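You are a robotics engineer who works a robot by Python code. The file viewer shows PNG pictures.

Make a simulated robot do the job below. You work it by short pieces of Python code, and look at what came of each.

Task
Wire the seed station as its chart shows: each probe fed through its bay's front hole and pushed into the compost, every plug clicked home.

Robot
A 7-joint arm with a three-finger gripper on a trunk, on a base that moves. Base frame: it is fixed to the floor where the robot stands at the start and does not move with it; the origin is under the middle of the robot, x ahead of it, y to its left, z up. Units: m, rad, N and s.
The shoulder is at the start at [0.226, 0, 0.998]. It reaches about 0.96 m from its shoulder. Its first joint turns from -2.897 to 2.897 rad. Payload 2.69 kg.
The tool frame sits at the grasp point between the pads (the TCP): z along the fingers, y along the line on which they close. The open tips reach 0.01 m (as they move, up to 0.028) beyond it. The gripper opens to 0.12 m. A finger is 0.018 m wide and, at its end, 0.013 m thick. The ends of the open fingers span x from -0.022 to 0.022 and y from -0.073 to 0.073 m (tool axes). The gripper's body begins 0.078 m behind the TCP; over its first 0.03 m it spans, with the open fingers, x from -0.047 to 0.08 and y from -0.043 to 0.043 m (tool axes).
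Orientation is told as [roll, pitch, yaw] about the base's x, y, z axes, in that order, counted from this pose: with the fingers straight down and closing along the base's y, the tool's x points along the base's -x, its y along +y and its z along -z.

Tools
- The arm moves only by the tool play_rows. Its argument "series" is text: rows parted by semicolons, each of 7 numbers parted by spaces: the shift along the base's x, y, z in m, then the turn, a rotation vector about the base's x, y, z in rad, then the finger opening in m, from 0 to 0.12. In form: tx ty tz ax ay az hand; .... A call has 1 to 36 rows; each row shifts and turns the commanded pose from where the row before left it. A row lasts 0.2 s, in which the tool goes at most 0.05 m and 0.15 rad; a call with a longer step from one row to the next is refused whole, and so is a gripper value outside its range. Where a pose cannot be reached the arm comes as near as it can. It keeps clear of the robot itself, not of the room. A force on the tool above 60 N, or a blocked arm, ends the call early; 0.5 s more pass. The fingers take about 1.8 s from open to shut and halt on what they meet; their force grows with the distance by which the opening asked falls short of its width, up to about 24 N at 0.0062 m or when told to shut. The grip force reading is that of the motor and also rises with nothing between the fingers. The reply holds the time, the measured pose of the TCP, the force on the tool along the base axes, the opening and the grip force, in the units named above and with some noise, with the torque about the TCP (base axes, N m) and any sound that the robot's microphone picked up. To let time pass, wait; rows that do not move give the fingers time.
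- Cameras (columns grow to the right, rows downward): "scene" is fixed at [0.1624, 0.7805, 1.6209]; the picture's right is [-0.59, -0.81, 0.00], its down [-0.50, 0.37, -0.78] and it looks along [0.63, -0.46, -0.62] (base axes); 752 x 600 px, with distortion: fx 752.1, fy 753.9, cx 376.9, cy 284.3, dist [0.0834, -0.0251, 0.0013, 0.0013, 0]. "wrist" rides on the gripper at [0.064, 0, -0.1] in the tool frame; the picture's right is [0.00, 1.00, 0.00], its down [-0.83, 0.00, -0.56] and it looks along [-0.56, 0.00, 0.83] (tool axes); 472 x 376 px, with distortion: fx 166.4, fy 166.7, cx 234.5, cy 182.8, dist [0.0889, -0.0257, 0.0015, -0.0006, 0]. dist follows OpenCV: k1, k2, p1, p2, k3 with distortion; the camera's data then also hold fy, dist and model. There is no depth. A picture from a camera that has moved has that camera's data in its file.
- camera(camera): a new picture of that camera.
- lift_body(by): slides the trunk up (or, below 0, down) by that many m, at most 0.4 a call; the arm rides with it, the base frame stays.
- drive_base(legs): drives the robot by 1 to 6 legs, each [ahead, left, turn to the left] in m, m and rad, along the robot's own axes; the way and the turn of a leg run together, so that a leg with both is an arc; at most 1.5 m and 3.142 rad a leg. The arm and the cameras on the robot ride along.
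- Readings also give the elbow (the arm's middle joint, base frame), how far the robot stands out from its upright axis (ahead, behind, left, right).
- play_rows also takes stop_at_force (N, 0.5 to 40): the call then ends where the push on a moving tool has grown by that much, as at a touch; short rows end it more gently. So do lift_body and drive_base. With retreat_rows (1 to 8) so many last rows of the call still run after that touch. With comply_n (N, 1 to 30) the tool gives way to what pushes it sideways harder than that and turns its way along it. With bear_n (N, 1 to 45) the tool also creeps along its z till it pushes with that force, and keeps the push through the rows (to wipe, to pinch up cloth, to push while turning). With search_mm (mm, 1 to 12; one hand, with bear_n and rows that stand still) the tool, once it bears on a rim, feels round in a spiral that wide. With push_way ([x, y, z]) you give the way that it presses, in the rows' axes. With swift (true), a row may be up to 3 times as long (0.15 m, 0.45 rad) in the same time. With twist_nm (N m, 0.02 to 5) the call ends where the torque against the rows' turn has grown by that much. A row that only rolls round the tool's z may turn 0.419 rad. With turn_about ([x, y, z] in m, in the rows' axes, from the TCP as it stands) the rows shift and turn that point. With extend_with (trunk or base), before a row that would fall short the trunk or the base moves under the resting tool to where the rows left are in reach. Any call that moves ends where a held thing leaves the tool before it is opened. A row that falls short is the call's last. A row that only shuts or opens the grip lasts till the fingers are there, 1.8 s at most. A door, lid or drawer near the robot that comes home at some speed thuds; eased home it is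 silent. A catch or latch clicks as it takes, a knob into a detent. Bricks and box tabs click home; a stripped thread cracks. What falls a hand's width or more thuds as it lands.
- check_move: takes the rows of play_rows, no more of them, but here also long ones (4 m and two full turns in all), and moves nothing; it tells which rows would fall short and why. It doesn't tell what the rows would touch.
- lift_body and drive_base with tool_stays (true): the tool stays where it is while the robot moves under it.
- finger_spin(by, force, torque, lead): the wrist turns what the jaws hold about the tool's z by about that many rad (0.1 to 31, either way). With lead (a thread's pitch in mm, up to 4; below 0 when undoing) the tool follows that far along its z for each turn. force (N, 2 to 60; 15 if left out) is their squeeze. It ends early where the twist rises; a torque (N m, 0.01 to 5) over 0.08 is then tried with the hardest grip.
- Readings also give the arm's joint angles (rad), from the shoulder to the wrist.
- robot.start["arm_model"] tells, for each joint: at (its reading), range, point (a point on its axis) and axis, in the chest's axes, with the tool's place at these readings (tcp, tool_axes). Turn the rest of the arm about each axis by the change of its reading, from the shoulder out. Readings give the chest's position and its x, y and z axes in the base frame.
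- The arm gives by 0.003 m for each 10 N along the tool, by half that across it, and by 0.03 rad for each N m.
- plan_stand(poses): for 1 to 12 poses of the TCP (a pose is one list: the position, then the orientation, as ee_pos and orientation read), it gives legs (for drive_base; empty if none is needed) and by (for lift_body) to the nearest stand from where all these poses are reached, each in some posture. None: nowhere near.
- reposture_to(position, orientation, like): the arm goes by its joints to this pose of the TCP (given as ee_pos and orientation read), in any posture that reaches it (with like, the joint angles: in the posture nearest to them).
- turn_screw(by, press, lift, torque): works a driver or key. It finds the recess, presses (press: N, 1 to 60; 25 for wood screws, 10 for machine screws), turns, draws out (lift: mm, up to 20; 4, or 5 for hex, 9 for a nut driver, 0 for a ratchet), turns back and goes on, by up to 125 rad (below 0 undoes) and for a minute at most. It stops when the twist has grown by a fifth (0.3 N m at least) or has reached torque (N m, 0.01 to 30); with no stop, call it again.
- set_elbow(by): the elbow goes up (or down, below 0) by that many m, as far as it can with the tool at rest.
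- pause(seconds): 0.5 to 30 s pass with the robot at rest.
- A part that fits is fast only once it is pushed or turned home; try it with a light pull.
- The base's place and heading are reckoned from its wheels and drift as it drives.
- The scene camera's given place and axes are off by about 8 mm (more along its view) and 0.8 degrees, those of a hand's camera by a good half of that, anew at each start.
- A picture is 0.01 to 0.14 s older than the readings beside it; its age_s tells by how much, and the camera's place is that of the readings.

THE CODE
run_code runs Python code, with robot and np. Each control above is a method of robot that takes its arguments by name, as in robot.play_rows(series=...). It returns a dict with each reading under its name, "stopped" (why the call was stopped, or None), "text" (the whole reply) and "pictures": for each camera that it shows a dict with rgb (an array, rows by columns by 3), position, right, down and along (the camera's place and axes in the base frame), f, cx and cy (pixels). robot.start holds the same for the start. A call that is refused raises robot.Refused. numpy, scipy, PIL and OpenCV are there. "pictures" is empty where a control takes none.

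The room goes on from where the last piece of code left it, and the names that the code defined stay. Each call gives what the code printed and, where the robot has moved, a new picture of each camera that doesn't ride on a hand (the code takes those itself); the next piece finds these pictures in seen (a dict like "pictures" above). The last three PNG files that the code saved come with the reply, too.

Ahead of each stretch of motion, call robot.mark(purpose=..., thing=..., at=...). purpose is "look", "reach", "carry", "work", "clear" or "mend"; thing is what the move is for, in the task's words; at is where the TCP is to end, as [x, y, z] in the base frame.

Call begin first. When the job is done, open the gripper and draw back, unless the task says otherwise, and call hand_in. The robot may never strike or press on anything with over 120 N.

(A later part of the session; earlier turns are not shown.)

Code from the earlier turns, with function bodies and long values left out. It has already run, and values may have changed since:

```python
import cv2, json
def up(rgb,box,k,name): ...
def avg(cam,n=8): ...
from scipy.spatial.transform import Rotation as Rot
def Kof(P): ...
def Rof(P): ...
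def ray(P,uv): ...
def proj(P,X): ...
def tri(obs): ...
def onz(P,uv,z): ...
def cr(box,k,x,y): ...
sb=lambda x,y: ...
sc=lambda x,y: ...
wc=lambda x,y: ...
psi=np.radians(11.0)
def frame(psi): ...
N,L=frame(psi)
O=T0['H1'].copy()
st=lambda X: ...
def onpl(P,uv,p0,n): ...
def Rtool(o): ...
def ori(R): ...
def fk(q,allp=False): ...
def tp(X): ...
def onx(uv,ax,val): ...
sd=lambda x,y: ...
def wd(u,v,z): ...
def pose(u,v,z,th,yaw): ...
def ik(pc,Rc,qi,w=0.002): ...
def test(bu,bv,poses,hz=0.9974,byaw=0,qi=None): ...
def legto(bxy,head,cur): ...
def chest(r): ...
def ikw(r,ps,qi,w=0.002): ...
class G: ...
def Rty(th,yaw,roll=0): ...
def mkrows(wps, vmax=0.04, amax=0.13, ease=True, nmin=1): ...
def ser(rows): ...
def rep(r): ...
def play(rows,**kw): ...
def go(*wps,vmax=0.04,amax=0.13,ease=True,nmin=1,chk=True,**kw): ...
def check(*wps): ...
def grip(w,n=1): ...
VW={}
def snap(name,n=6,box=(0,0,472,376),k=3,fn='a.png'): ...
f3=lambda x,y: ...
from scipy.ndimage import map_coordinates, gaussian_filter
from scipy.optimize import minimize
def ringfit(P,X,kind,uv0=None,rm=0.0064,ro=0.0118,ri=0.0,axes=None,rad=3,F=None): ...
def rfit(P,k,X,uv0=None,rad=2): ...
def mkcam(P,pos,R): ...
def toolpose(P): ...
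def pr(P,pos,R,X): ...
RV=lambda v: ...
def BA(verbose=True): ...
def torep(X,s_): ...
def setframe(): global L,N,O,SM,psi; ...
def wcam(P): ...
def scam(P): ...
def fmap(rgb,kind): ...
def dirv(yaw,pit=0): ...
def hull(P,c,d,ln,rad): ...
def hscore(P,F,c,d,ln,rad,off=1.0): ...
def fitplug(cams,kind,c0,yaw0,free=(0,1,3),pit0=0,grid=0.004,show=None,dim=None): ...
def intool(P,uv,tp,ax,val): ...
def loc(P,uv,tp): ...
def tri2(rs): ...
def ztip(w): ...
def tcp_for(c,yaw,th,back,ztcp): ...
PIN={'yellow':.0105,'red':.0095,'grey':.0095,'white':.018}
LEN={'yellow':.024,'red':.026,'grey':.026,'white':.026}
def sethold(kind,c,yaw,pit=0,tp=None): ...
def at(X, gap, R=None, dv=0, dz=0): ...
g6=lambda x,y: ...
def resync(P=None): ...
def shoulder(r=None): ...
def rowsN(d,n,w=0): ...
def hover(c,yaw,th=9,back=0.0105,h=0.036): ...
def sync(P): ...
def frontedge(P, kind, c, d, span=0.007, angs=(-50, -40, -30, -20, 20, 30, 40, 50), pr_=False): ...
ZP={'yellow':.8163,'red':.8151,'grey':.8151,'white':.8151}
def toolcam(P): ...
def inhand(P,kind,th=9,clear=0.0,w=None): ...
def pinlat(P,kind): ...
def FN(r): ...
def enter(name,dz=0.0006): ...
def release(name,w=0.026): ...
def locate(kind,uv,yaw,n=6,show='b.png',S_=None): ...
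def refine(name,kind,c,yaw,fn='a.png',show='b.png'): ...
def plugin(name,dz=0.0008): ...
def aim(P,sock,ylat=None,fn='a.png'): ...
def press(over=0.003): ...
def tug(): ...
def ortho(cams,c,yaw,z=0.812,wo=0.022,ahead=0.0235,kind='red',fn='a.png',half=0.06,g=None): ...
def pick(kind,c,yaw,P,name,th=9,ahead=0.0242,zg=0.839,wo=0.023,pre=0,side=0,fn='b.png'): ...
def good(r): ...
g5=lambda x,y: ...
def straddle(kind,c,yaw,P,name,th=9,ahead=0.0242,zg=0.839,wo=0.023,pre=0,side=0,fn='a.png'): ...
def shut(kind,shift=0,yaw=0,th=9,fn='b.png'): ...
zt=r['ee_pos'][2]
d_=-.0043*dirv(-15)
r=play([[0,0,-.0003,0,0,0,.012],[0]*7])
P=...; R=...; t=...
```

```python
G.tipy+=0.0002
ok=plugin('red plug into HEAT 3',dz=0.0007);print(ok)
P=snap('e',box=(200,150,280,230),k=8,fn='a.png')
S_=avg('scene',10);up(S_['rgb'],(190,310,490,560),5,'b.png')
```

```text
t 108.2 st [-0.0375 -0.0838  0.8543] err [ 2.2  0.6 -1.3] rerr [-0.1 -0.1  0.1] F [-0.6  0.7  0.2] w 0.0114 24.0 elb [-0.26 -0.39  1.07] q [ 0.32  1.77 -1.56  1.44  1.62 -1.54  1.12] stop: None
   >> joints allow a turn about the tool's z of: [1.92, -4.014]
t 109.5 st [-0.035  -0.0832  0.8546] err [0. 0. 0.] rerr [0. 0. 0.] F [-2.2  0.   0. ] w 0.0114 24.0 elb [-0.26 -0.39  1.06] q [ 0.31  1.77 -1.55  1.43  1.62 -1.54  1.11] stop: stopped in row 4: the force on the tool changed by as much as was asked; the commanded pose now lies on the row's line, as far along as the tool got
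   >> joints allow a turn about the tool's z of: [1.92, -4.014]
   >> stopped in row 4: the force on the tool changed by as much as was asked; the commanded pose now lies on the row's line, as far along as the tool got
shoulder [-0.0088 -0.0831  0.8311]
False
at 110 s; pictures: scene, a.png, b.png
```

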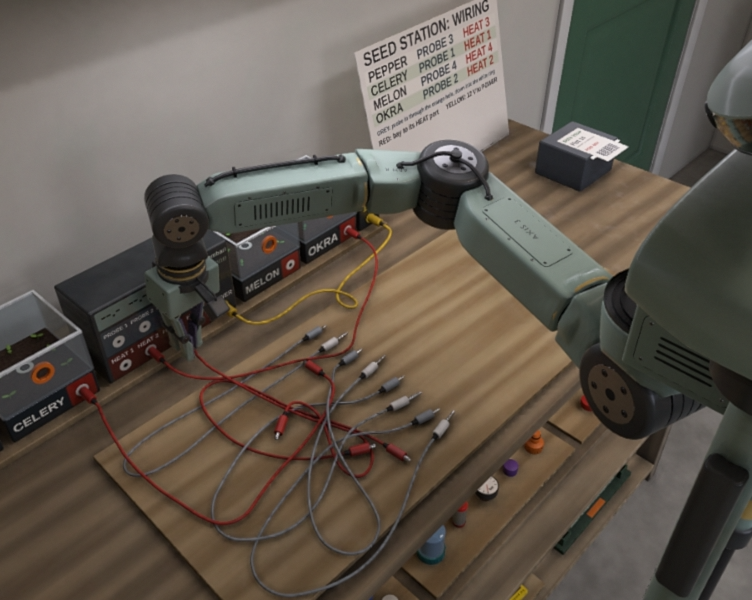

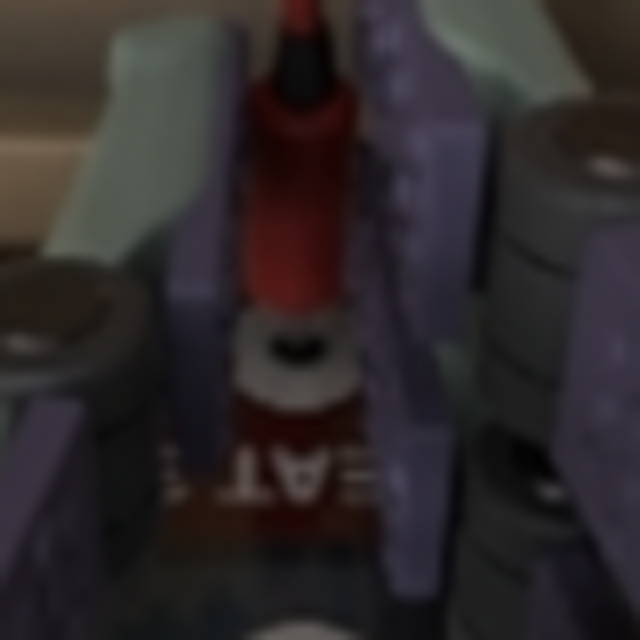

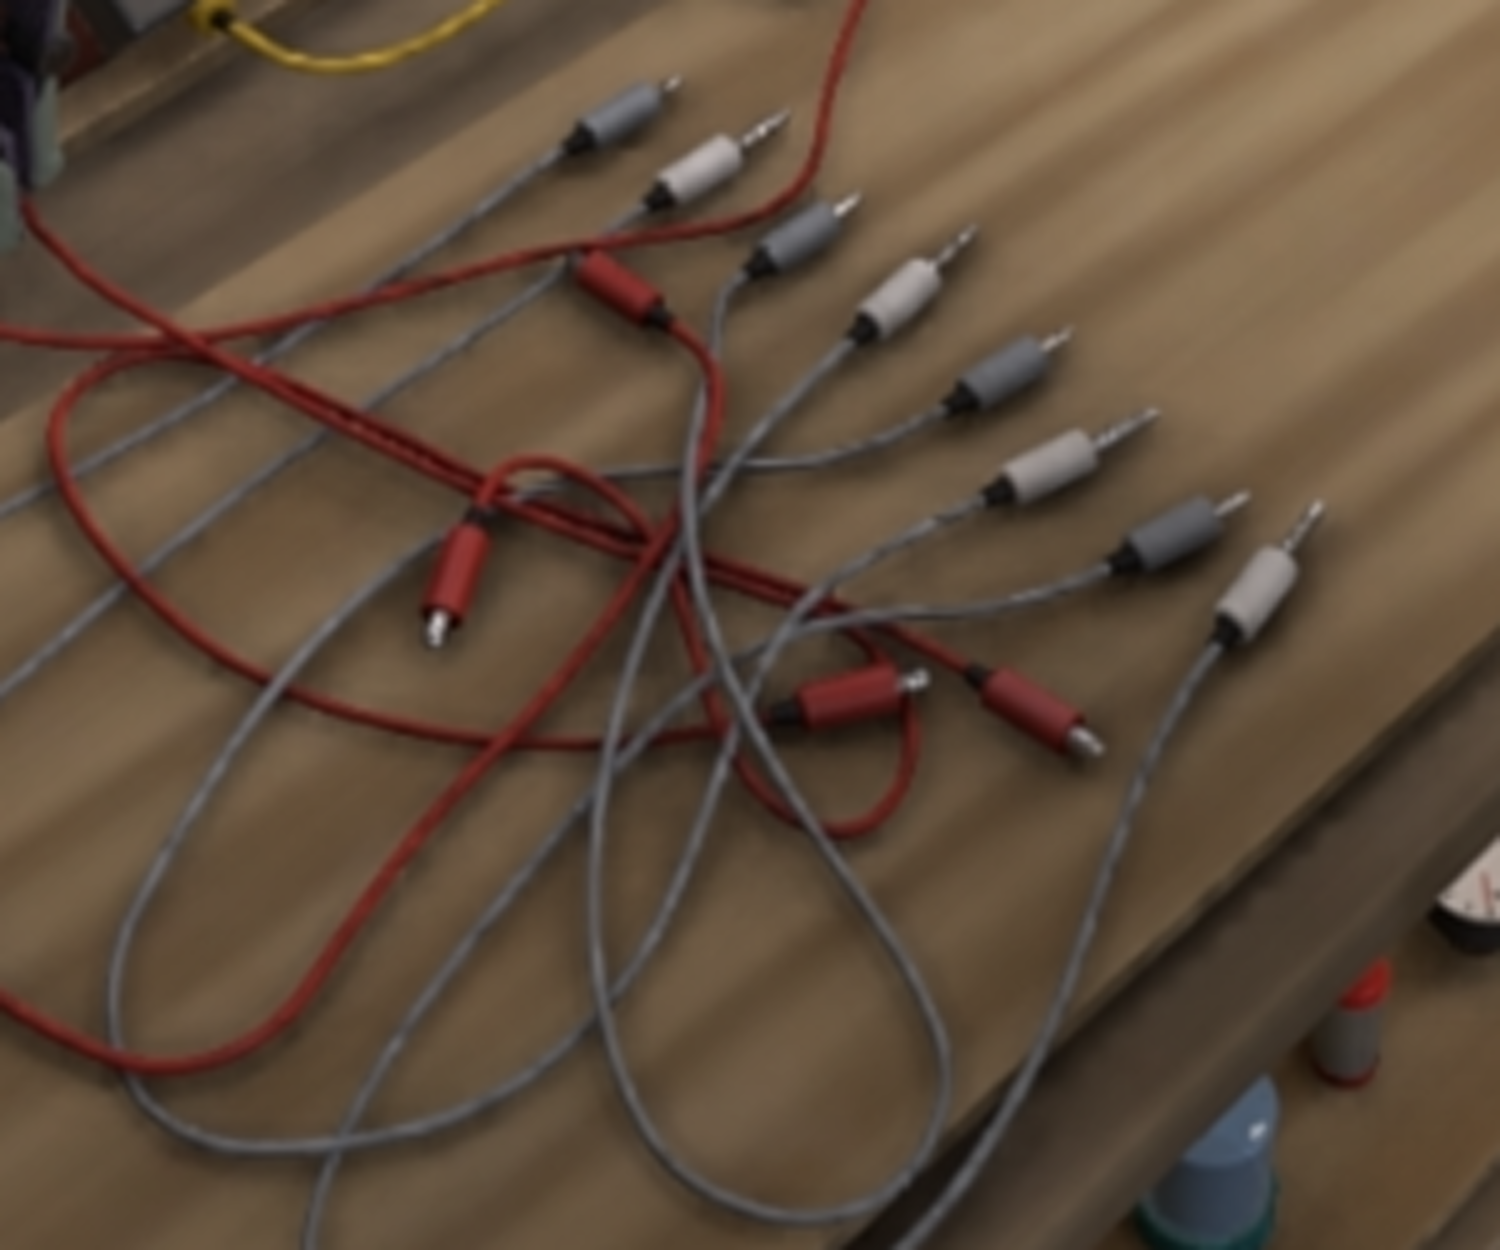

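```python
def enter(name,dz=0.0008):
    kind=G.kind;g0=PIN[kind]+0.004
    t,R=at(G.sock,g0,R=G.R,dv=-G.tipy,dz=dz)
    robot.mark(purpose='work',thing=name,at=list(t+g0*N))
    r=play(mkrows([(t,R,0)],vmax=0.011))
    e=0.6*(t-np.array(r['ee_pos']));e=e-N*(e@N);e=np.clip(e,-.0015,.0015)
    n=int(round((g0-0.0065)/0.0016));G.home=t+g0*N
    rows=np.array(rowsN((g0-0.0065)/n,n));rows[0,:3]+=e
    r=play(rows,stop_at_force=5);print('shoulder',shoulder())
    return not r['stopped'] or shoulder()[0]>-0.0075
def retry(dv=0,dz=0.0014):
    R=G.R
    r=play([list(-0.0006*N+dv*L+[0,0,dz])+[0,0,0,0]]+rowsN(.0013,3),stop_at_force=6);print(shoulder())
    if not r['stopped'] or shoulder()[0]>-0.0075:
        if press(): return tug()>1
    return False
G.R=R
ok=retry();print(ok)
P=snap('e',box=(200,150,280,230),k=8,fn='a.png')
```

```text
t 111.0 st [-0.0338 -0.0829  0.8559] err [-2.1 -0.1 -0.1] rerr [0.1 0.1 0.3] F [-4.4 -0.4  1.2] w 0.0114 24.5 elb [-0.26 -0.39  1.06] q [ 0.31  1.77 -1.55  1.42  1.62 -1.55  1.1 ] stop: None
   >> joints allow a turn about the tool's z of: [1.92, -4.014]
[-0.0076 -0.0829  0.8324]
t 112.0 st [-0.0276 -0.0841  0.8569] err [-4.1 -1.8  1.5] rerr [-0.2  0.4  0.3] F [-9.9 -0.9  1.6] w 0.0114 24.4 elb [-0.26 -0.39  1.06] q [ 0.29  1.76 -1.55  1.37  1.62 -1.56  1.08] stop: None
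   >> joints allow a turn about the tool's z of: [1.92, -4.014]
   >> heard: snap
shoulder [-0.0014 -0.0841  0.8334]
t 113.0 st [-0.028  -0.0843  0.8564] err [ 0.5 -1.   1. ] rerr [ 0.3 -0.2  0.3] F [2.1 1.4 1.9] w 0.0114 24.0 elb [-0.26 -0.39  1.07] q [ 0.3   1.76 -1.55  1.4   1.61 -1.55  1.09] stop: None
   >> mean force: [1.51, 1.91, 1.85]
   >> joints allow a turn about the tool's z of: [1.92, -4.014]
pull 1.9 shoulder [-0.0018 -0.0843  0.8329]
True
at 113 s; pictures: scene, a.png
```

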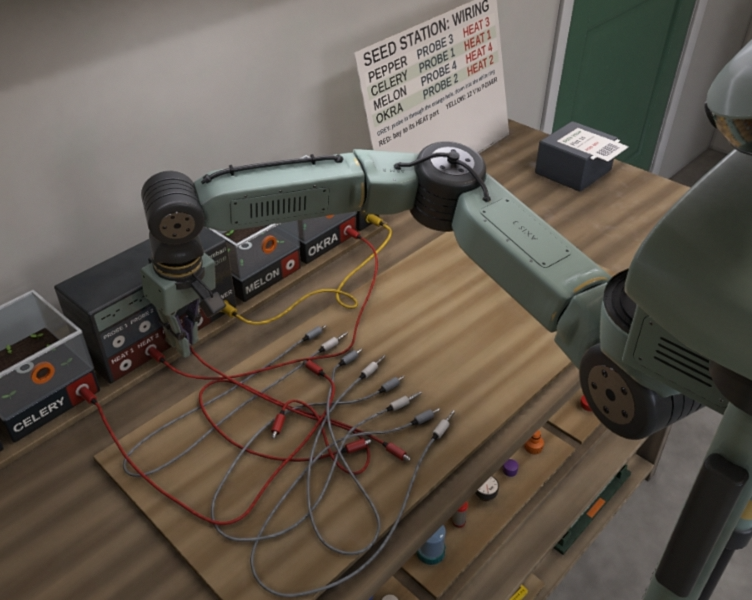

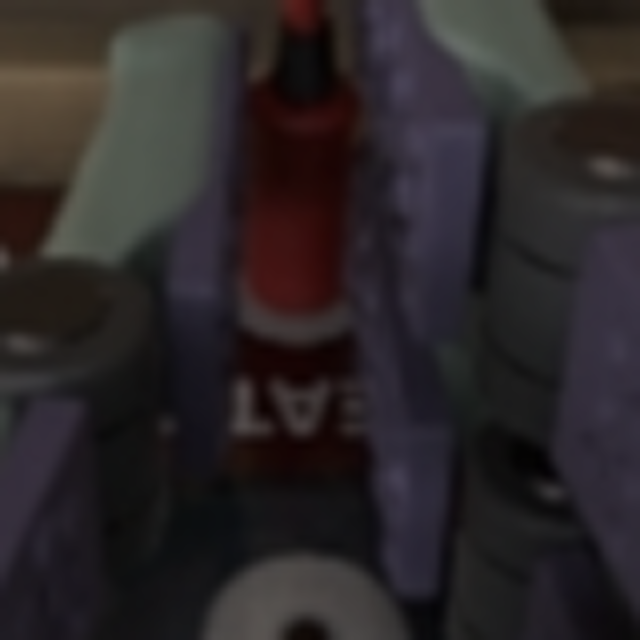

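```python
release('red plug in HEAT 3')
wps=((G.p+[0,0,.03]-0.01*N,None,.026),(wd(-.2,-.08,.95),Rty(5,50),.026),(wd(-.38,-.07,1.0),Rty(5,118),.026))
robot.mark(purpose='look',thing='floor to the left before driving',at=list(wps[-1][0]))
check(*wps)
go(*wps,vmax=.045,amax=.14)
P=snap('floor',fn='a.png');P['stand']=1
```

```text
t 114.0 st [-0.028  -0.0838  0.8541] err [-0.5 -0.7 -1.3] rerr [0.  0.1 0.4] F [ 0.4 -0.5  0. ] w 0.0255 0.1 elb [-0.26 -0.38  1.06] q [ 0.3   1.76 -1.55  1.39  1.62 -1.55  1.09] stop: None
   >> joints allow a turn about the tool's z of: [1.92, -4.014]
19 every row is in reach
t 118.0 st [-0.3817 -0.0701  0.9991] err [-1.6 -0.5 -0.9] rerr [-0.  -0.5  0.3] F [0.  0.2 0.4] w 0.0255 0.1 elb [-0.28 -0.41  1.1 ] q [ 0.36  1.83 -0.98  2.15  2.14 -1.8  -0.12] stop: None
   >> joints allow a turn about the tool's z of: [3.316, -2.967]
at 118 s; pictures: scene, a.png
```

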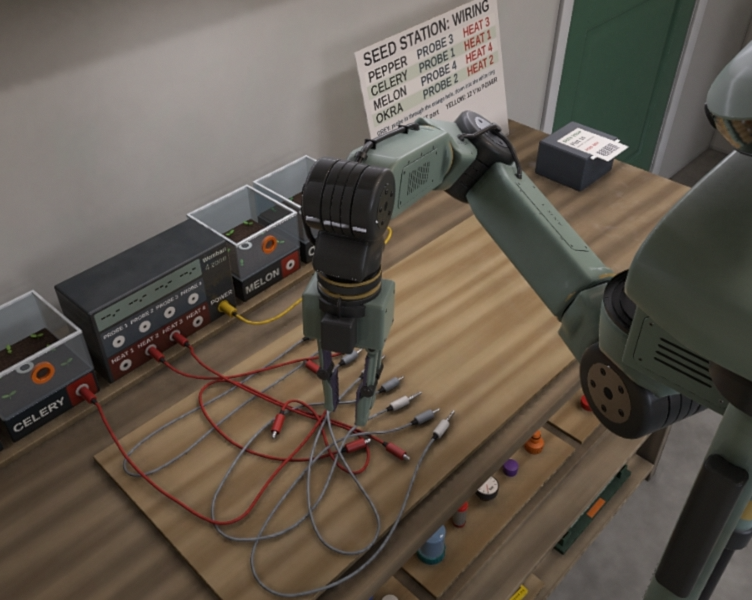

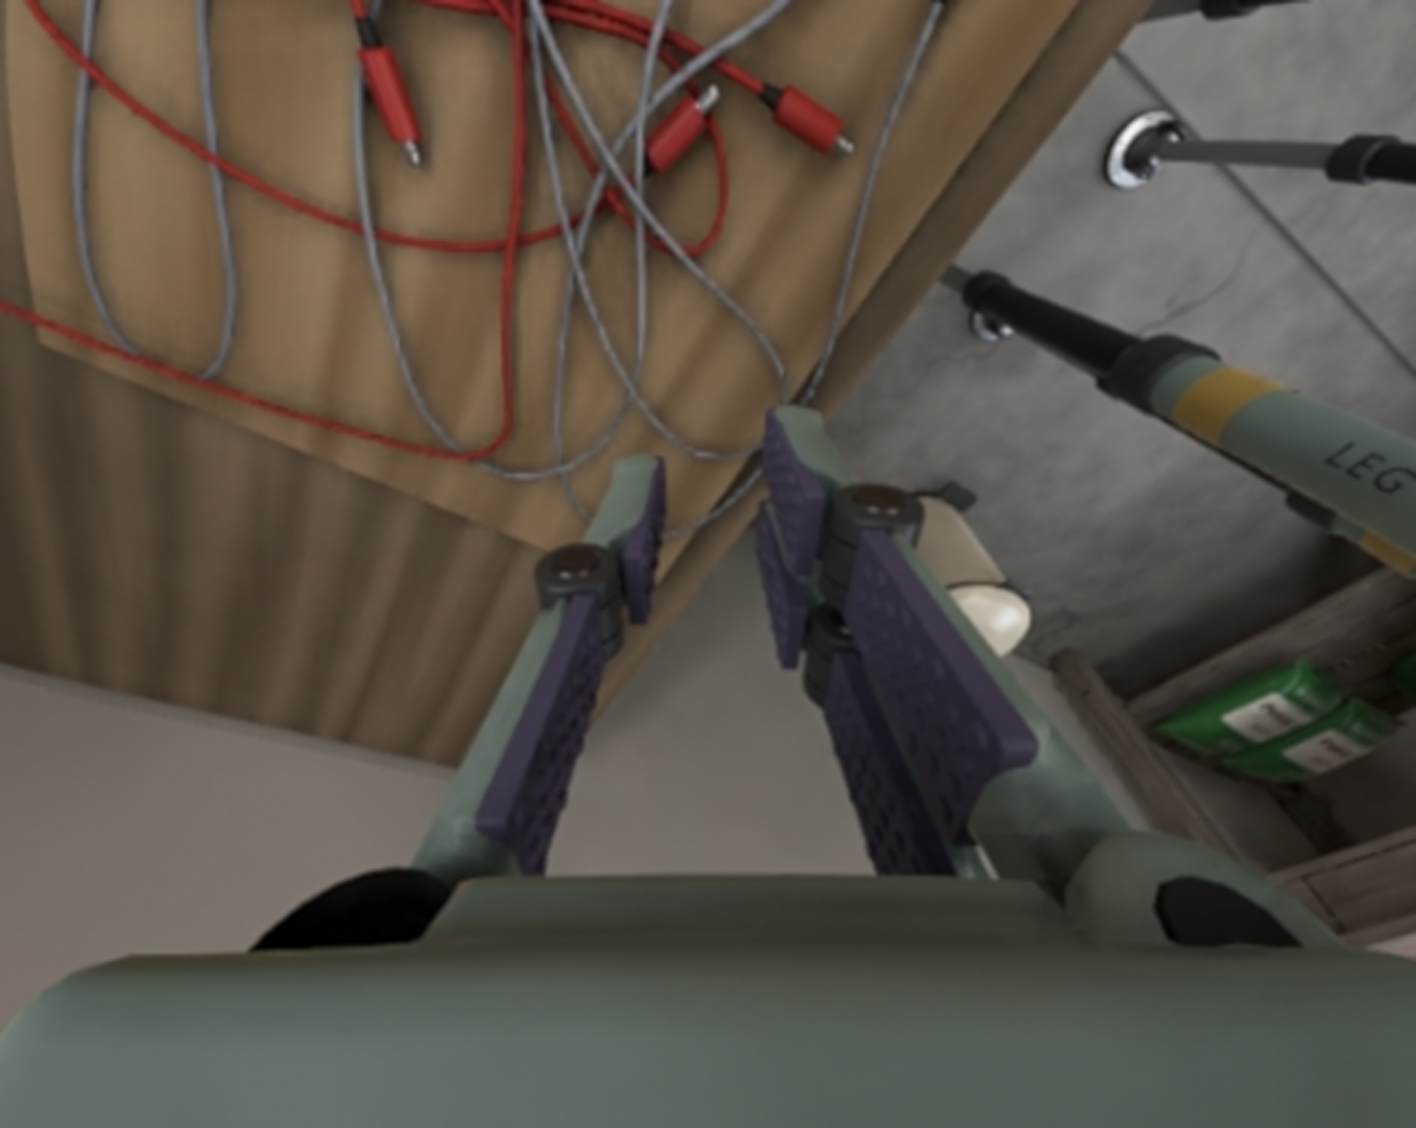

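```python
Wc=wcam(P)
for a_ in ((975,497),(950,483),(915,497),(830,410),(880,470),(1030,660),(1060,655),(1130,715),(1400,575),(1145,150),(990,322)): print(a_,st(onz(Wc,f3(*a_),0)).round(2))
print('tank top',st(tri([(Wc,f3(1000,622)),(wcam(VW['rC1a']),f3(1120,640))])[0]))
print('wall/table',[st(onz(Wc,f3(*a_),.801)).round(3) for a_ in ((0,665),(450,772))],'edge',[st(onz(Wc,f3(*a_),.801)).round(3) for a_ in ((1140,25),(950,262),(700,585))])
c_,Rb=chest(G.r);print('base',st(np.r_[G.r['robot x, y, heading'][:2],0]),'chest',st(c_))
PS2={'pepH':pose(-.03,.205,.858,9,0),'pepring':pose(.07,.244,.9,0,0),'pepring up':pose(.07,.244,.97,0,0),'P3':pose(-.03,-.084,.9,9,0),'w4':pose(-.40,-.2,.838,0,-70),'w2':pose(-.25,-.2,.838,0,-80),'rC2':pose(-.23,-.1,.84,9,115),'celring':pose(.07,.106,.9,0,0)}
def test(bu,bv,poses,hz=0.9974,byaw=0):
    Rb=Rot.from_euler('z',psi+np.radians(byaw)).as_matrix();c=wd(bu,bv,hz)+Rb@np.array([.1265,0,0])
    for nm,ps in poses.items():
        q=np.array([.5,1.76,-1.55,1.4,1.62,-1.55,1.1]);q[6]=np.clip(q[6]-(ps[5]-psi),-2.9,2.9)
        q,e=ik(Rb.T@(np.array(ps[:3])-c),Rb.T@Rtool(ps[3:]),q)
        print(nm,round(e*1000,1),q.round(2),'elb',st(c+Rb@fk(q,True)[2][3]).round(2))
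test(-.81,.04,PS2,byaw=6)
r_=robot.plan_stand(poses=[PS2['pepring'],PS2['pepring up'],PS2['P3']]);print(r_['text'])
```

```text
(975, 497) [-1.27  0.14  0.  ]
(950, 483) [-1.19  0.14  0.  ]
(915, 497) [-1.14  0.21  0.  ]
(830, 410) [-0.81  0.13  0.  ]
(880, 470) [-1.02  0.19  0.  ]
(1030, 660) [-1.9  0.5  0. ]
(1060, 655) [-1.96  0.44  0.  ]
(1130, 715) [-2.42  0.53  0.  ]
(1400, 575) [-2.43 -0.22  0.  ]
(1145, 150) [-0.99 -0.46  0.  ]
(990, 322) [-0.98 -0.16  0.  ]
tank top [-1.2223  0.251   0.3676]
wall/table [array([-0.008,  0.452,  0.801]), array([-0.363,  0.466,  0.801])] edge [array([-0.478, -0.241,  0.801]), array([-0.474, -0.149,  0.801]), array([-0.469,  0.101,  0.801])]
base [-0.8344 -0.3144  0.    ] chest [-0.7089 -0.3146  0.9927]
pepH 0.0 [ 0.67  1.76 -1.52  1.63  1.63 -1.54  1.08] elb [-0.27 -0.1   1.07]
pepring 0.1 [ 0.23  1.77 -1.54  0.78  1.69 -1.74  0.66] elb [-0.23  0.05  1.07]
pepring up 0.1 [ 0.14  1.87 -1.52  0.58  1.69 -1.84  0.57] elb [-0.24  0.09  1.1 ]
P3 0.0 [ 1.19  1.74 -1.39  1.59  1.67 -1.61  0.52] elb [-0.39 -0.23  1.06]
w4 0.1 [ 2.22  1.48 -1.28  2.39  1.72 -1.83  1.5 ] elb [-0.74 -0.26  0.98]
w2 0.0 [ 1.8   1.63 -1.4   2.05  1.7  -1.7   1.77] elb [-0.59 -0.3   1.02]
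rC2 0.0 [ 1.62  1.57 -1.36  2.08  1.83 -1.73 -1.41] elb [-0.53 -0.29  1.  ]
celring 0.0 [ 0.53  1.77 -1.51  0.97  1.71 -1.73  0.55] elb [-0.25 -0.05  1.07]
legs: None
by: None
at 118 s; pictures: scene
```

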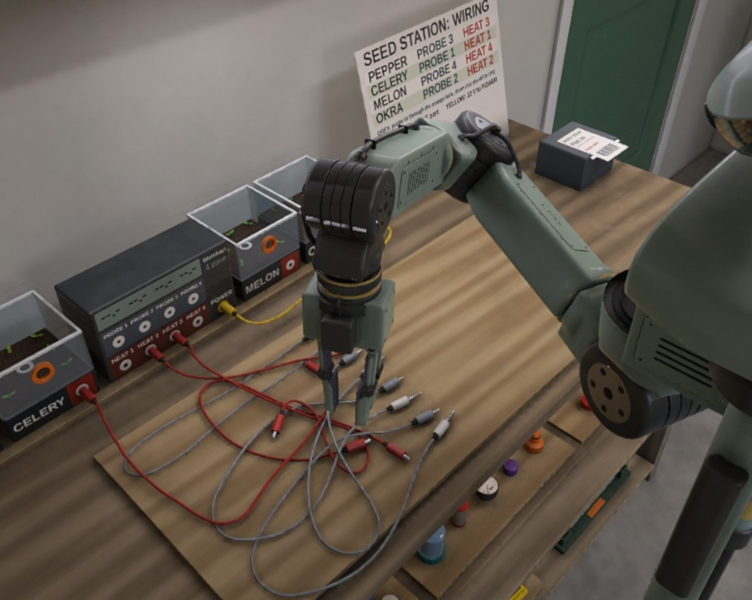

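```python
S_=avg('scene',10);SB=scam(S_);up(S_['rgb'],(190,310,490,560),5,'c.png')
cC,yC=locate('red',(278,425),122,S_=S_,show=None)
cC2,yw2,pt,x=fitplug([SB,wcam(VW['floor'])],'red',cC,yC,free=(0,1,2,3,4),grid=0)
t,R=hover(cC,yC,back=.010,h=.055)
robot.mark(purpose='reach',thing='red plug for PEPPER',at=list(t))
go((t,R,.022))
Pa=snap('rC2pre',fn=None);Pa['stand']=1
tgt=wd(-.812,.04,0);cur=list(G.r['robot x, y, heading']);c_,Rb=chest(G.r);cur[2]=np.arctan2(Rb[1,0],Rb[0,0])
leg=legto(tgt,psi+np.radians(5),cur);print(leg)
r=robot.drive_base(legs=[leg],tool_stays=True);G.r=r;rep(r);print(st(np.r_[r['robot x, y, heading'][:2],0]),r['stands out'],r['trunk travel left (down, up)'])
P=snap('rC2a',fn='a.png')
```

```text
fit red [-230.4  -84.5  815.1  124.1    0.    25.5    5.8] score 38.4
fit red [-233.2  -81.9  820.3  129.7   13.8   25.5    5.8] score 81.8
t 119.9 st [-0.2253 -0.0968  0.8938] err [-2.5 -1.3 -0.4] rerr [-0.2 -0.1  0.1] F [-0.3  0.1  0. ] w 0.0228 0.1 elb [-0.28 -0.47  1.02] q [ 0.52  1.62 -1.25  1.94  1.84 -1.73 -0.69] stop: None
   >> joints allow a turn about the tool's z of: [3.84, -2.269]
[0.03680074034904824, 0.3532922372777367, 0.09307917810925978]
t 127.5 st [-0.2264 -0.0949  0.894 ] err [-4.   0.3 -0.2] rerr [-0.  -0.1  0.5] F [-0.1  0.4 -0.2] w 0.0228 0.0 elb [-0.49 -0.28  0.97] q [ 1.47  1.46 -1.12  2.    1.84 -2.01 -1.48] stop: None
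[-0.8111  0.0439  0.    ] [0.643, 0.306, 0.306, 0.424] [-0.566, 0.047]
at 127 s; pictures: scene, c.png, a.png
```

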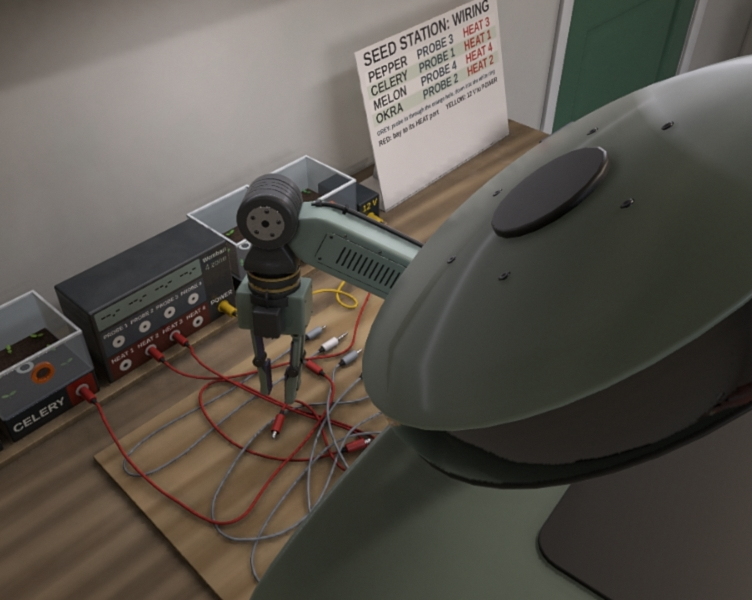

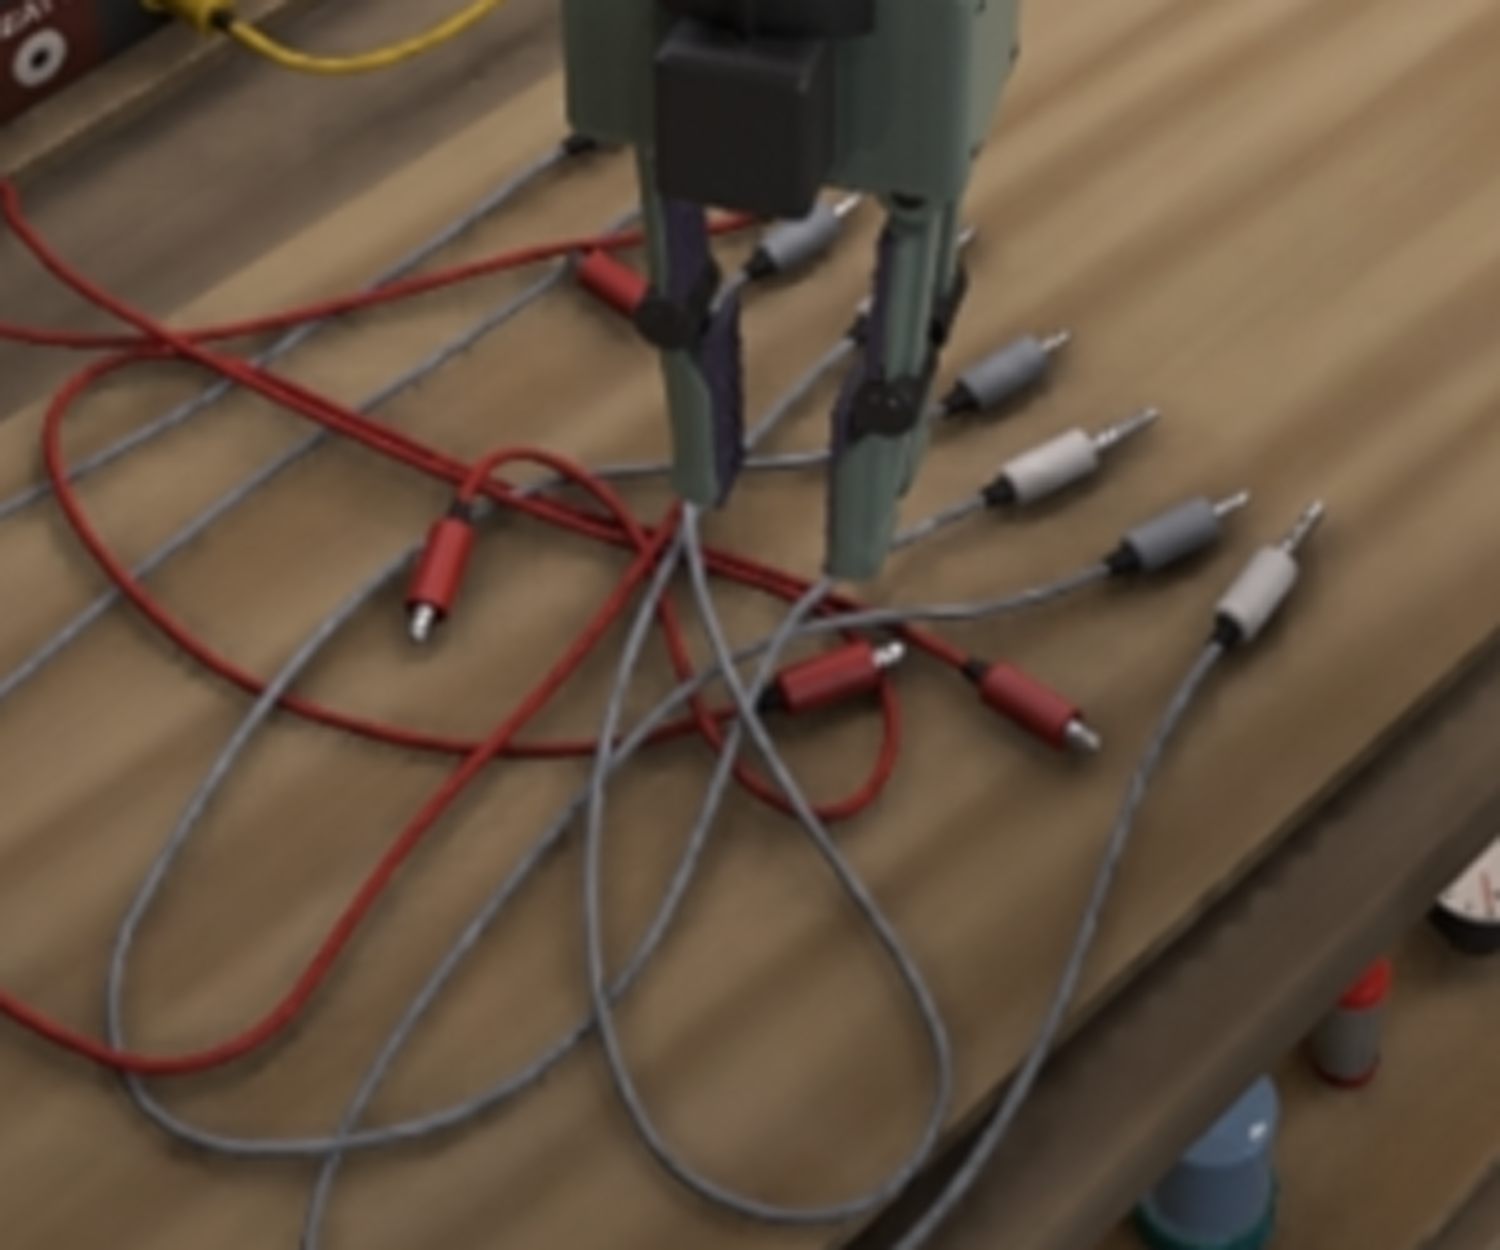

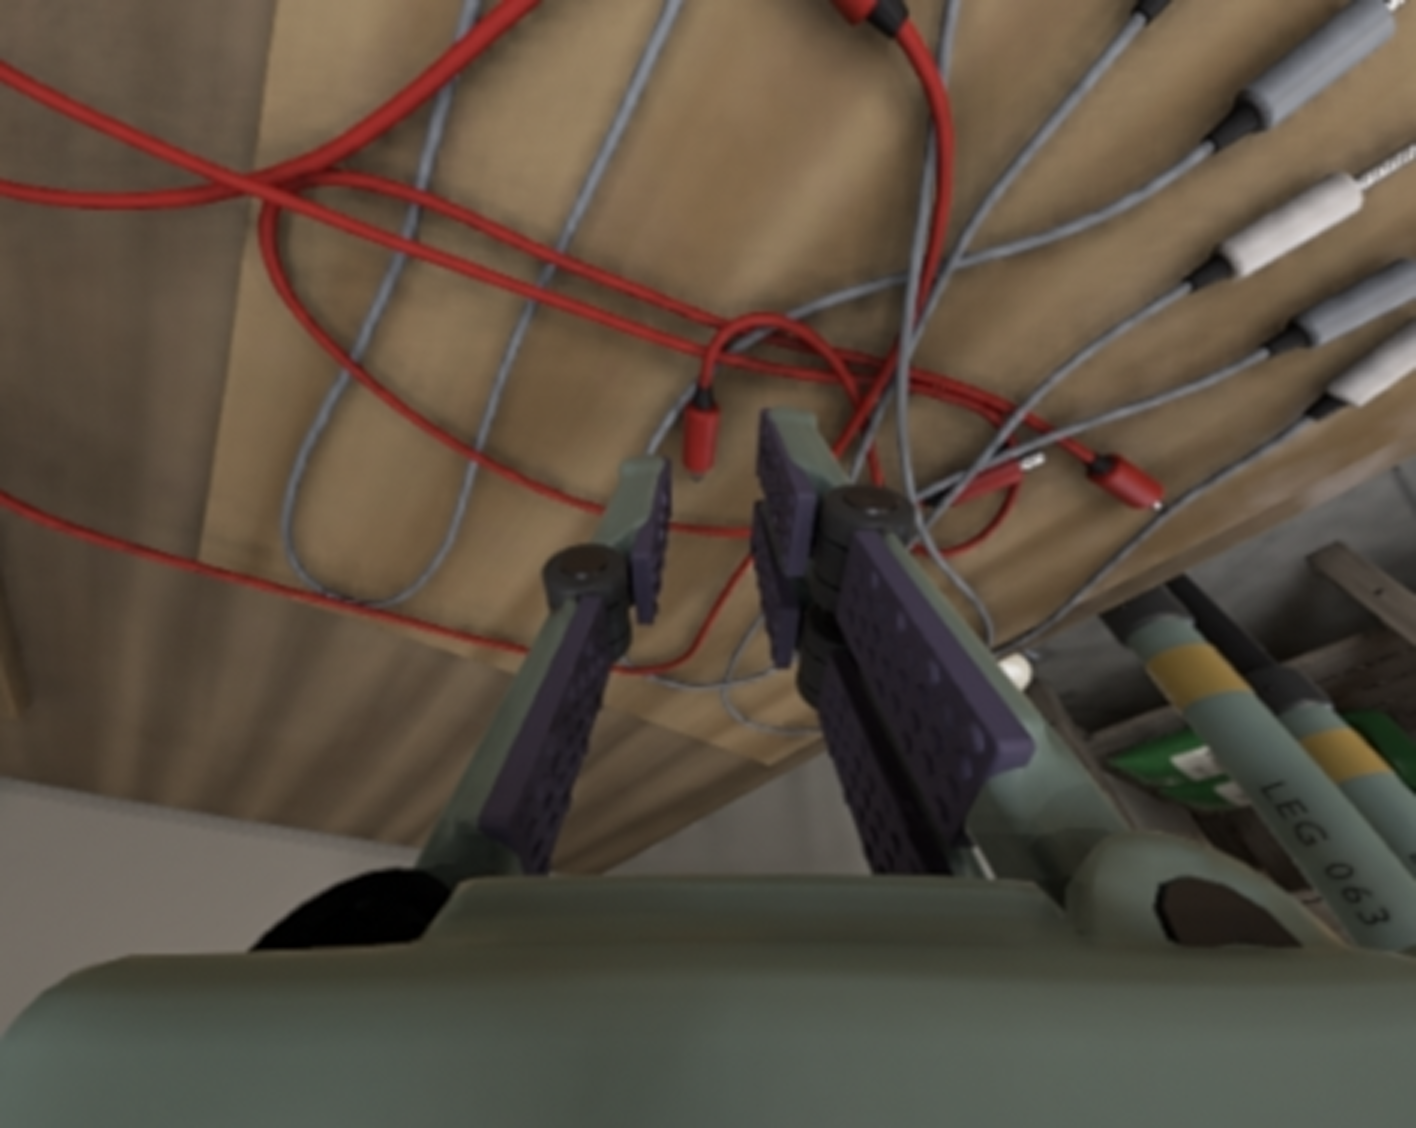

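```python
cs=[SB,wcam(VW['floor']),wcam(Pa)]
cC,yC,pC,x=fitplug(cs,'red',cC,yC,free=(0,1,2,3,4),grid=0,show='b.png')
ortho([wcam(Pa),SB],cC,yC,fn='a.png')
def orthog(P,c,half,n,z):
    s_=np.linspace(-half,half,n);A,B=np.meshgrid(s_,s_,indexing='xy');X=np.c_[c[0]+A.ravel(),c[1]+B.ravel(),np.full(n*n,z)]
    uv=pr(P,P['position'],Rof(P),X).reshape(n,n,2).astype(np.float32)
    m=np.zeros((376,472),np.uint8);m[3:130,3:-3]=255;m[3:200,3:170]=255
    return cv2.remap(cv2.cvtColor(P['rgb'],cv2.COLOR_RGB2GRAY),uv[...,0],uv[...,1],cv2.INTER_CUBIC).astype(np.float32),cv2.remap(m,uv[...,0],uv[...,1],cv2.INTER_NEAREST)
def register(P1,P2,c,half=.16,n=640,z=.812):
    a,ma=orthog(P1,c,half,n,z);b,mb=orthog(P2,c,half,n,z);hp=lambda i:gaussian_filter(i,1.5)-gaussian_filter(i,10)
    a,b=hp(a),hp(b);m=cv2.erode(ma&mb,np.ones((31,31)))>0;yy,xx=np.nonzero(m);yy,xx=yy[::5],xx[::5];px=2*half/(n-1);X=np.c_[xx*px-half,yy*px-half];va=a[yy,xx]
    def cost(t):
        c_,s_=np.cos(t[2]/100),np.sin(t[2]/100);Y=X@np.array([[c_,s_],[-s_,c_]])+t[:2]/1e3
        return -np.corrcoef(va,map_coordinates(b,[(Y[:,1]+half)/px,(Y[:,0]+half)/px],order=1))[0,1]
    t0=min((np.array([i,j,0.]) for i in range(-14,15,2) for j in range(-14,15,2)),key=cost)
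    s=minimize(cost,t0,method='Nelder-Mead',options={'initial_simplex':np.vstack([t0,t0+np.diag([1,1,.5])])});print('shift mm, rot 0.01rad',s.x,'corr',-s.fun);return s.x
tt=register(wcam(Pa),wcam(P),cC)
```

```text
fit red [-231.9  -81.3  817.5  120.2  -12.4   25.5    5.8] score 105.0
shift mm, rot 0.01rad [0.2967 1.0546 0.2335] corr 0.9327277816843949
at 127 s; pictures: b.png, a.png
```

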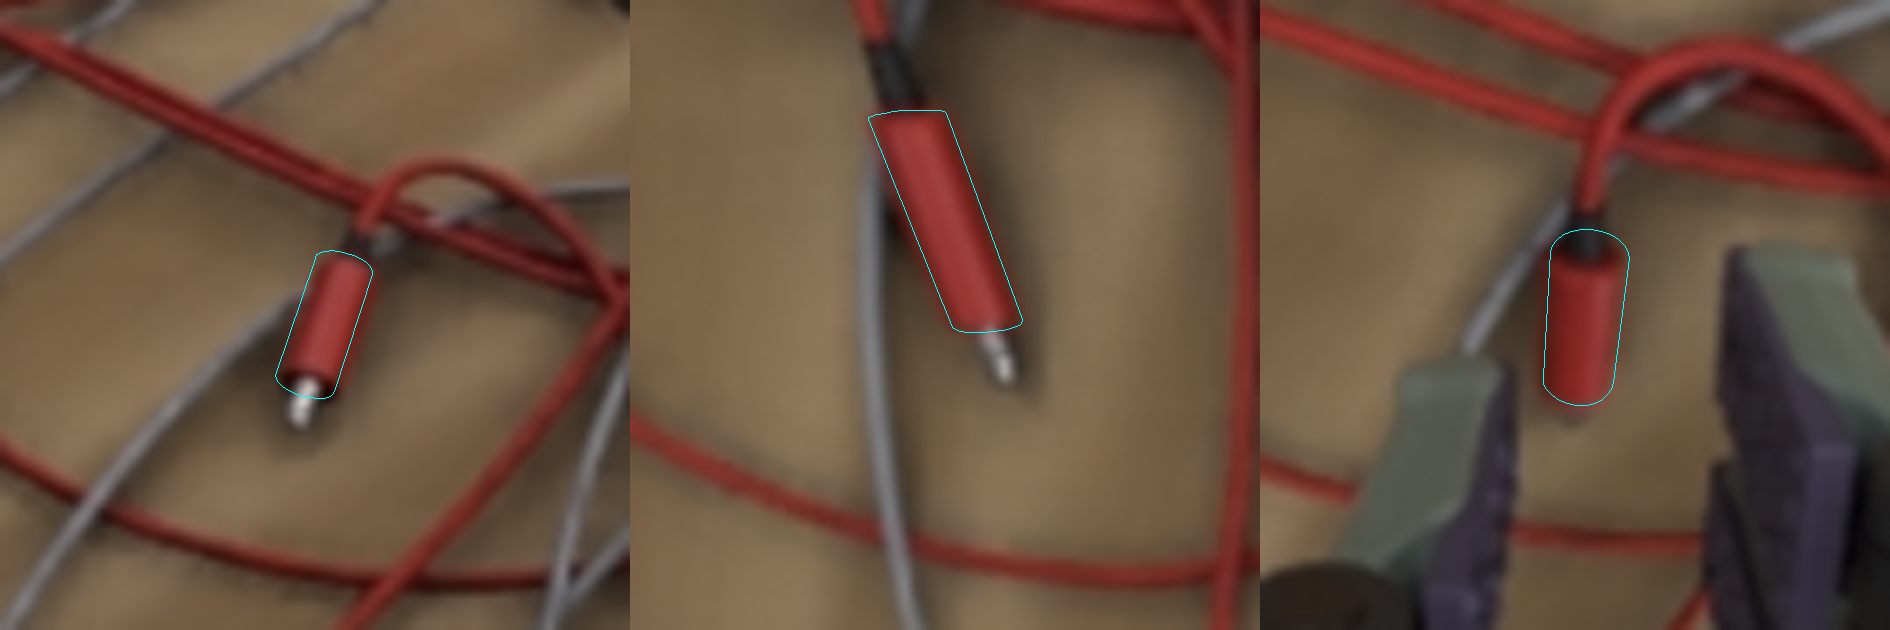

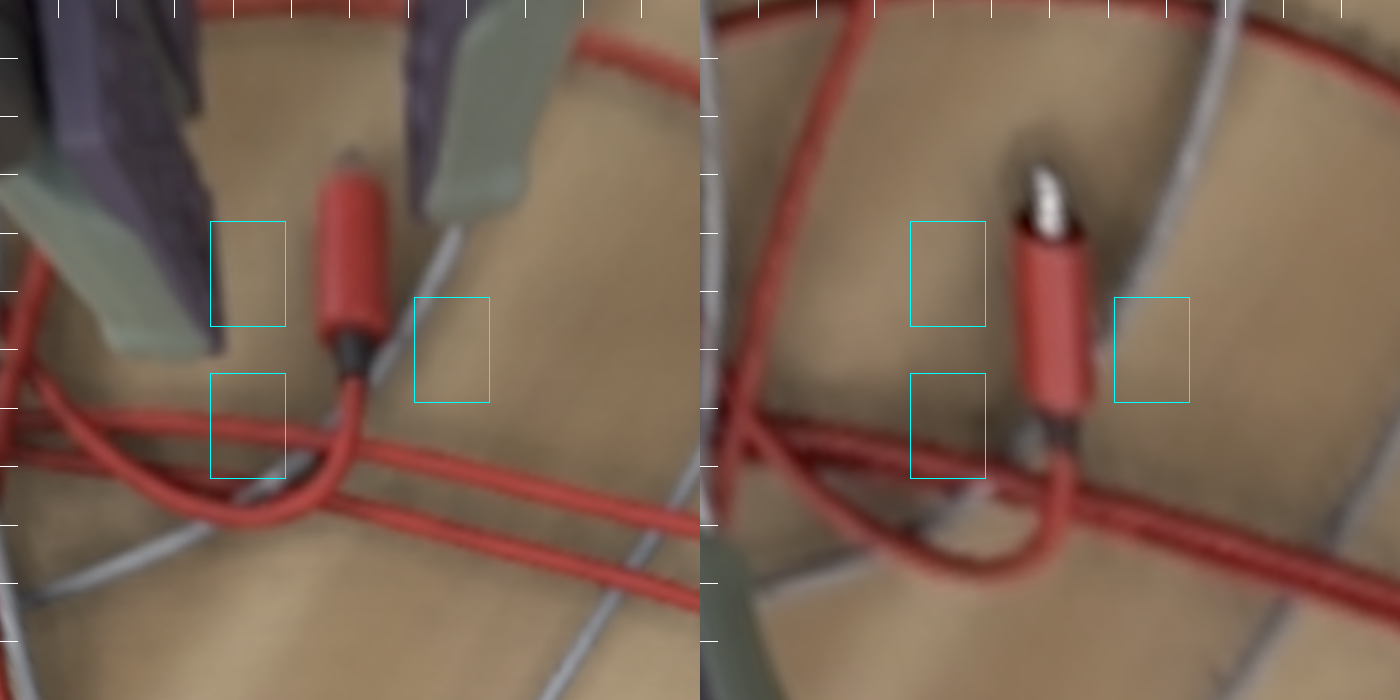

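```python
G.A=RV([0,0,-G.so[1][2]]);G.b=torep(np.zeros(3),1)
def shiftframe(dxy,dth,c):
    global O,N,L,psi
    Rz=RV([0,0,dth]);c=np.array([c[0],c[1],0]);t=c-Rz@c+np.r_[dxy,0]
    G.A=Rz@G.A;G.b=Rz@G.b+t;O=Rz@O+t;psi+=dth;N,L=frame(psi)
def scam(P): return mkcam(P,G.A@G.sp+G.b,G.A@G.sR)
sC=st(cC);shiftframe(tt[:2]/1e3,tt[2]/100,cC);cC=wd(*sC);G.stand=2
G.p=toolpose(P)[0]
d=dirv(yC,pC);sh=cC+d*LEN['red']/2
t=sh-0.0238*dirv(yC);t[2]=0.8398;R=Rty(0,yC)
robot.mark(purpose='reach',thing='red plug for PEPPER',at=list(t))
off=0.011*dirv(yC)
r=play(mkrows([(t+off+[0,0,.022],R,.022),(t+off+[0,0,.0025],R,.021),(t+[0,0,.001],R,.021)],vmax=.014))
P=snap('str',box=(190,140,290,230),k=9);S_=avg('scene',6);up(S_['rgb'],(240,380,320,460),9,'b.png')
Wc=wcam(P);print('front edge shift',frontedge(Wc,'red',cC,d,span=.008))
```

```text
t 129.2 st [-0.2255 -0.0884  0.8424] err [0.3 2.6 1.6] rerr [ 0.1 -0.   0.4] F [-0.1  0.   0.1] w 0.0211 0.1 elb [-0.52 -0.29  1.02] q [ 1.57  1.63 -1.37  2.17  1.74 -1.71 -1.4 ] stop: None
   >> joints allow a turn about the tool's z of: [3.84, -1.571]
front edge shift -0.0038000000000000074
at 130 s; pictures: scene, a.png, b.png
```

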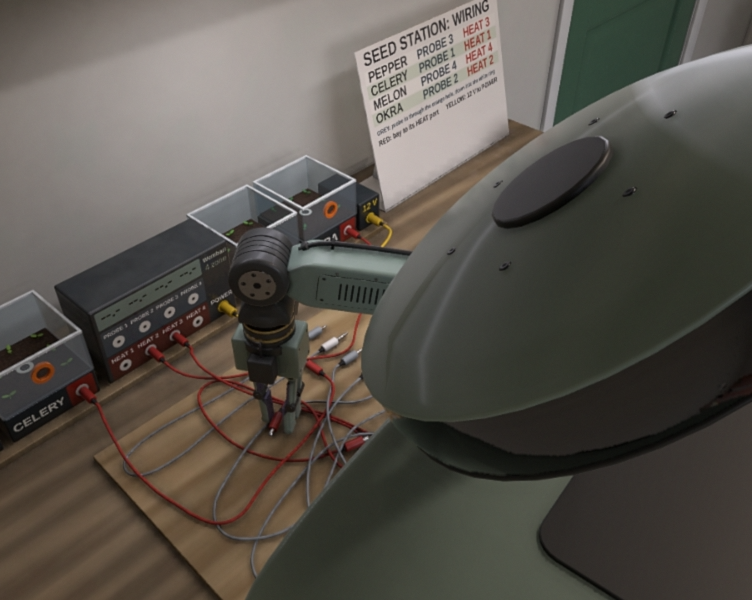

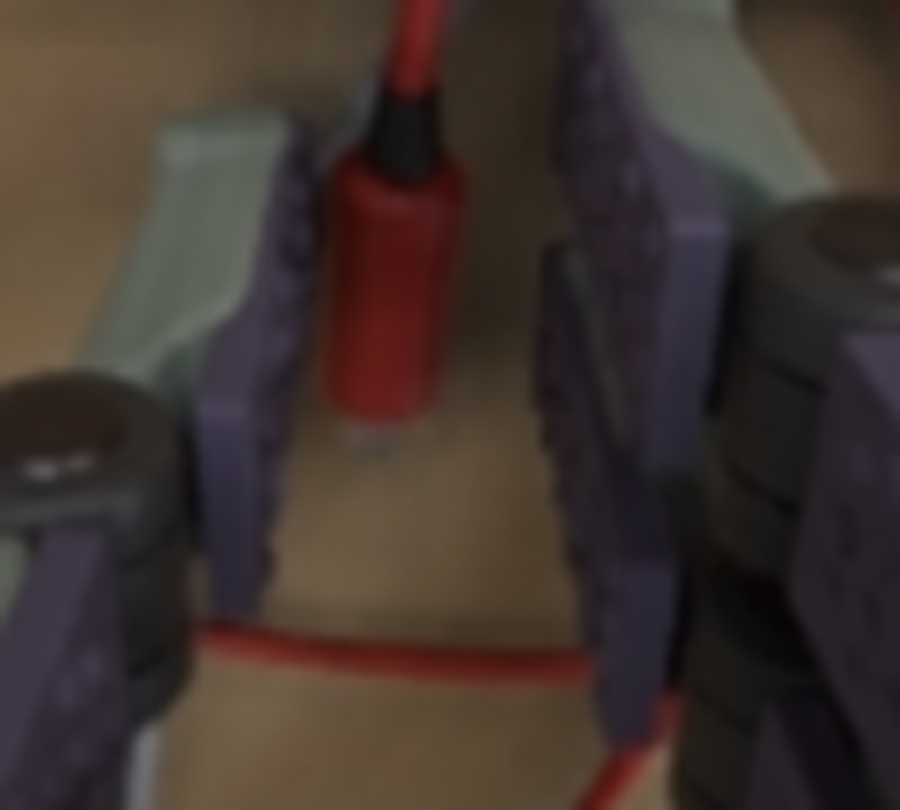

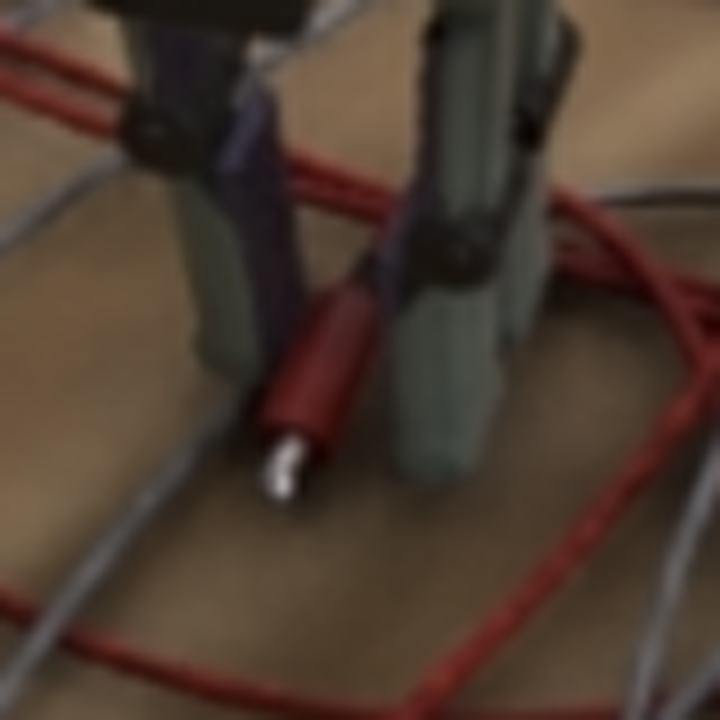

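```python
SB=scam(S_)
c_,y_,p_,x=fitplug([Wc,SB],'red',cC-0.002*d,yC-5,pit0=-6,free=(0,1,2,3,4),grid=0.002,show='a.png')
tp=toolpose(P);loc_=lambda X:tp[1].T@(X-tp[0])
print(loc_(c_+dirv(y_,p_)*.013),loc_(c_))
g9=lambda x,y:cr((190,140),9,x,y);h9=lambda x,y:cr((240,380),9,x,y)
X,e=tri([(Wc,g9(372,438)),(SB,h9(279,490))]);print('tip',st(X),e,loc_(X))
X2,e=tri([(Wc,g9(410,95)),(SB,h9(378,245))]);print('relief end',st(X2),e,loc_(X2))
```

```text
fit red [-226.1  -80.9  814.7  116.7   -7.3   25.5    5.8] score 33.6
[-0.0212 -0.0042  0.029 ] [-0.0083 -0.0033  0.0274]
tip [-0.2354 -0.0643  0.8128] [1.7, 1.7] [-0.0274 -0.0038  0.0293]
relief end [-0.2171 -0.1013  0.8217] [1.5, 1.5] [ 0.0138 -0.0007  0.0203]
at 130 s; pictures: a.png
```

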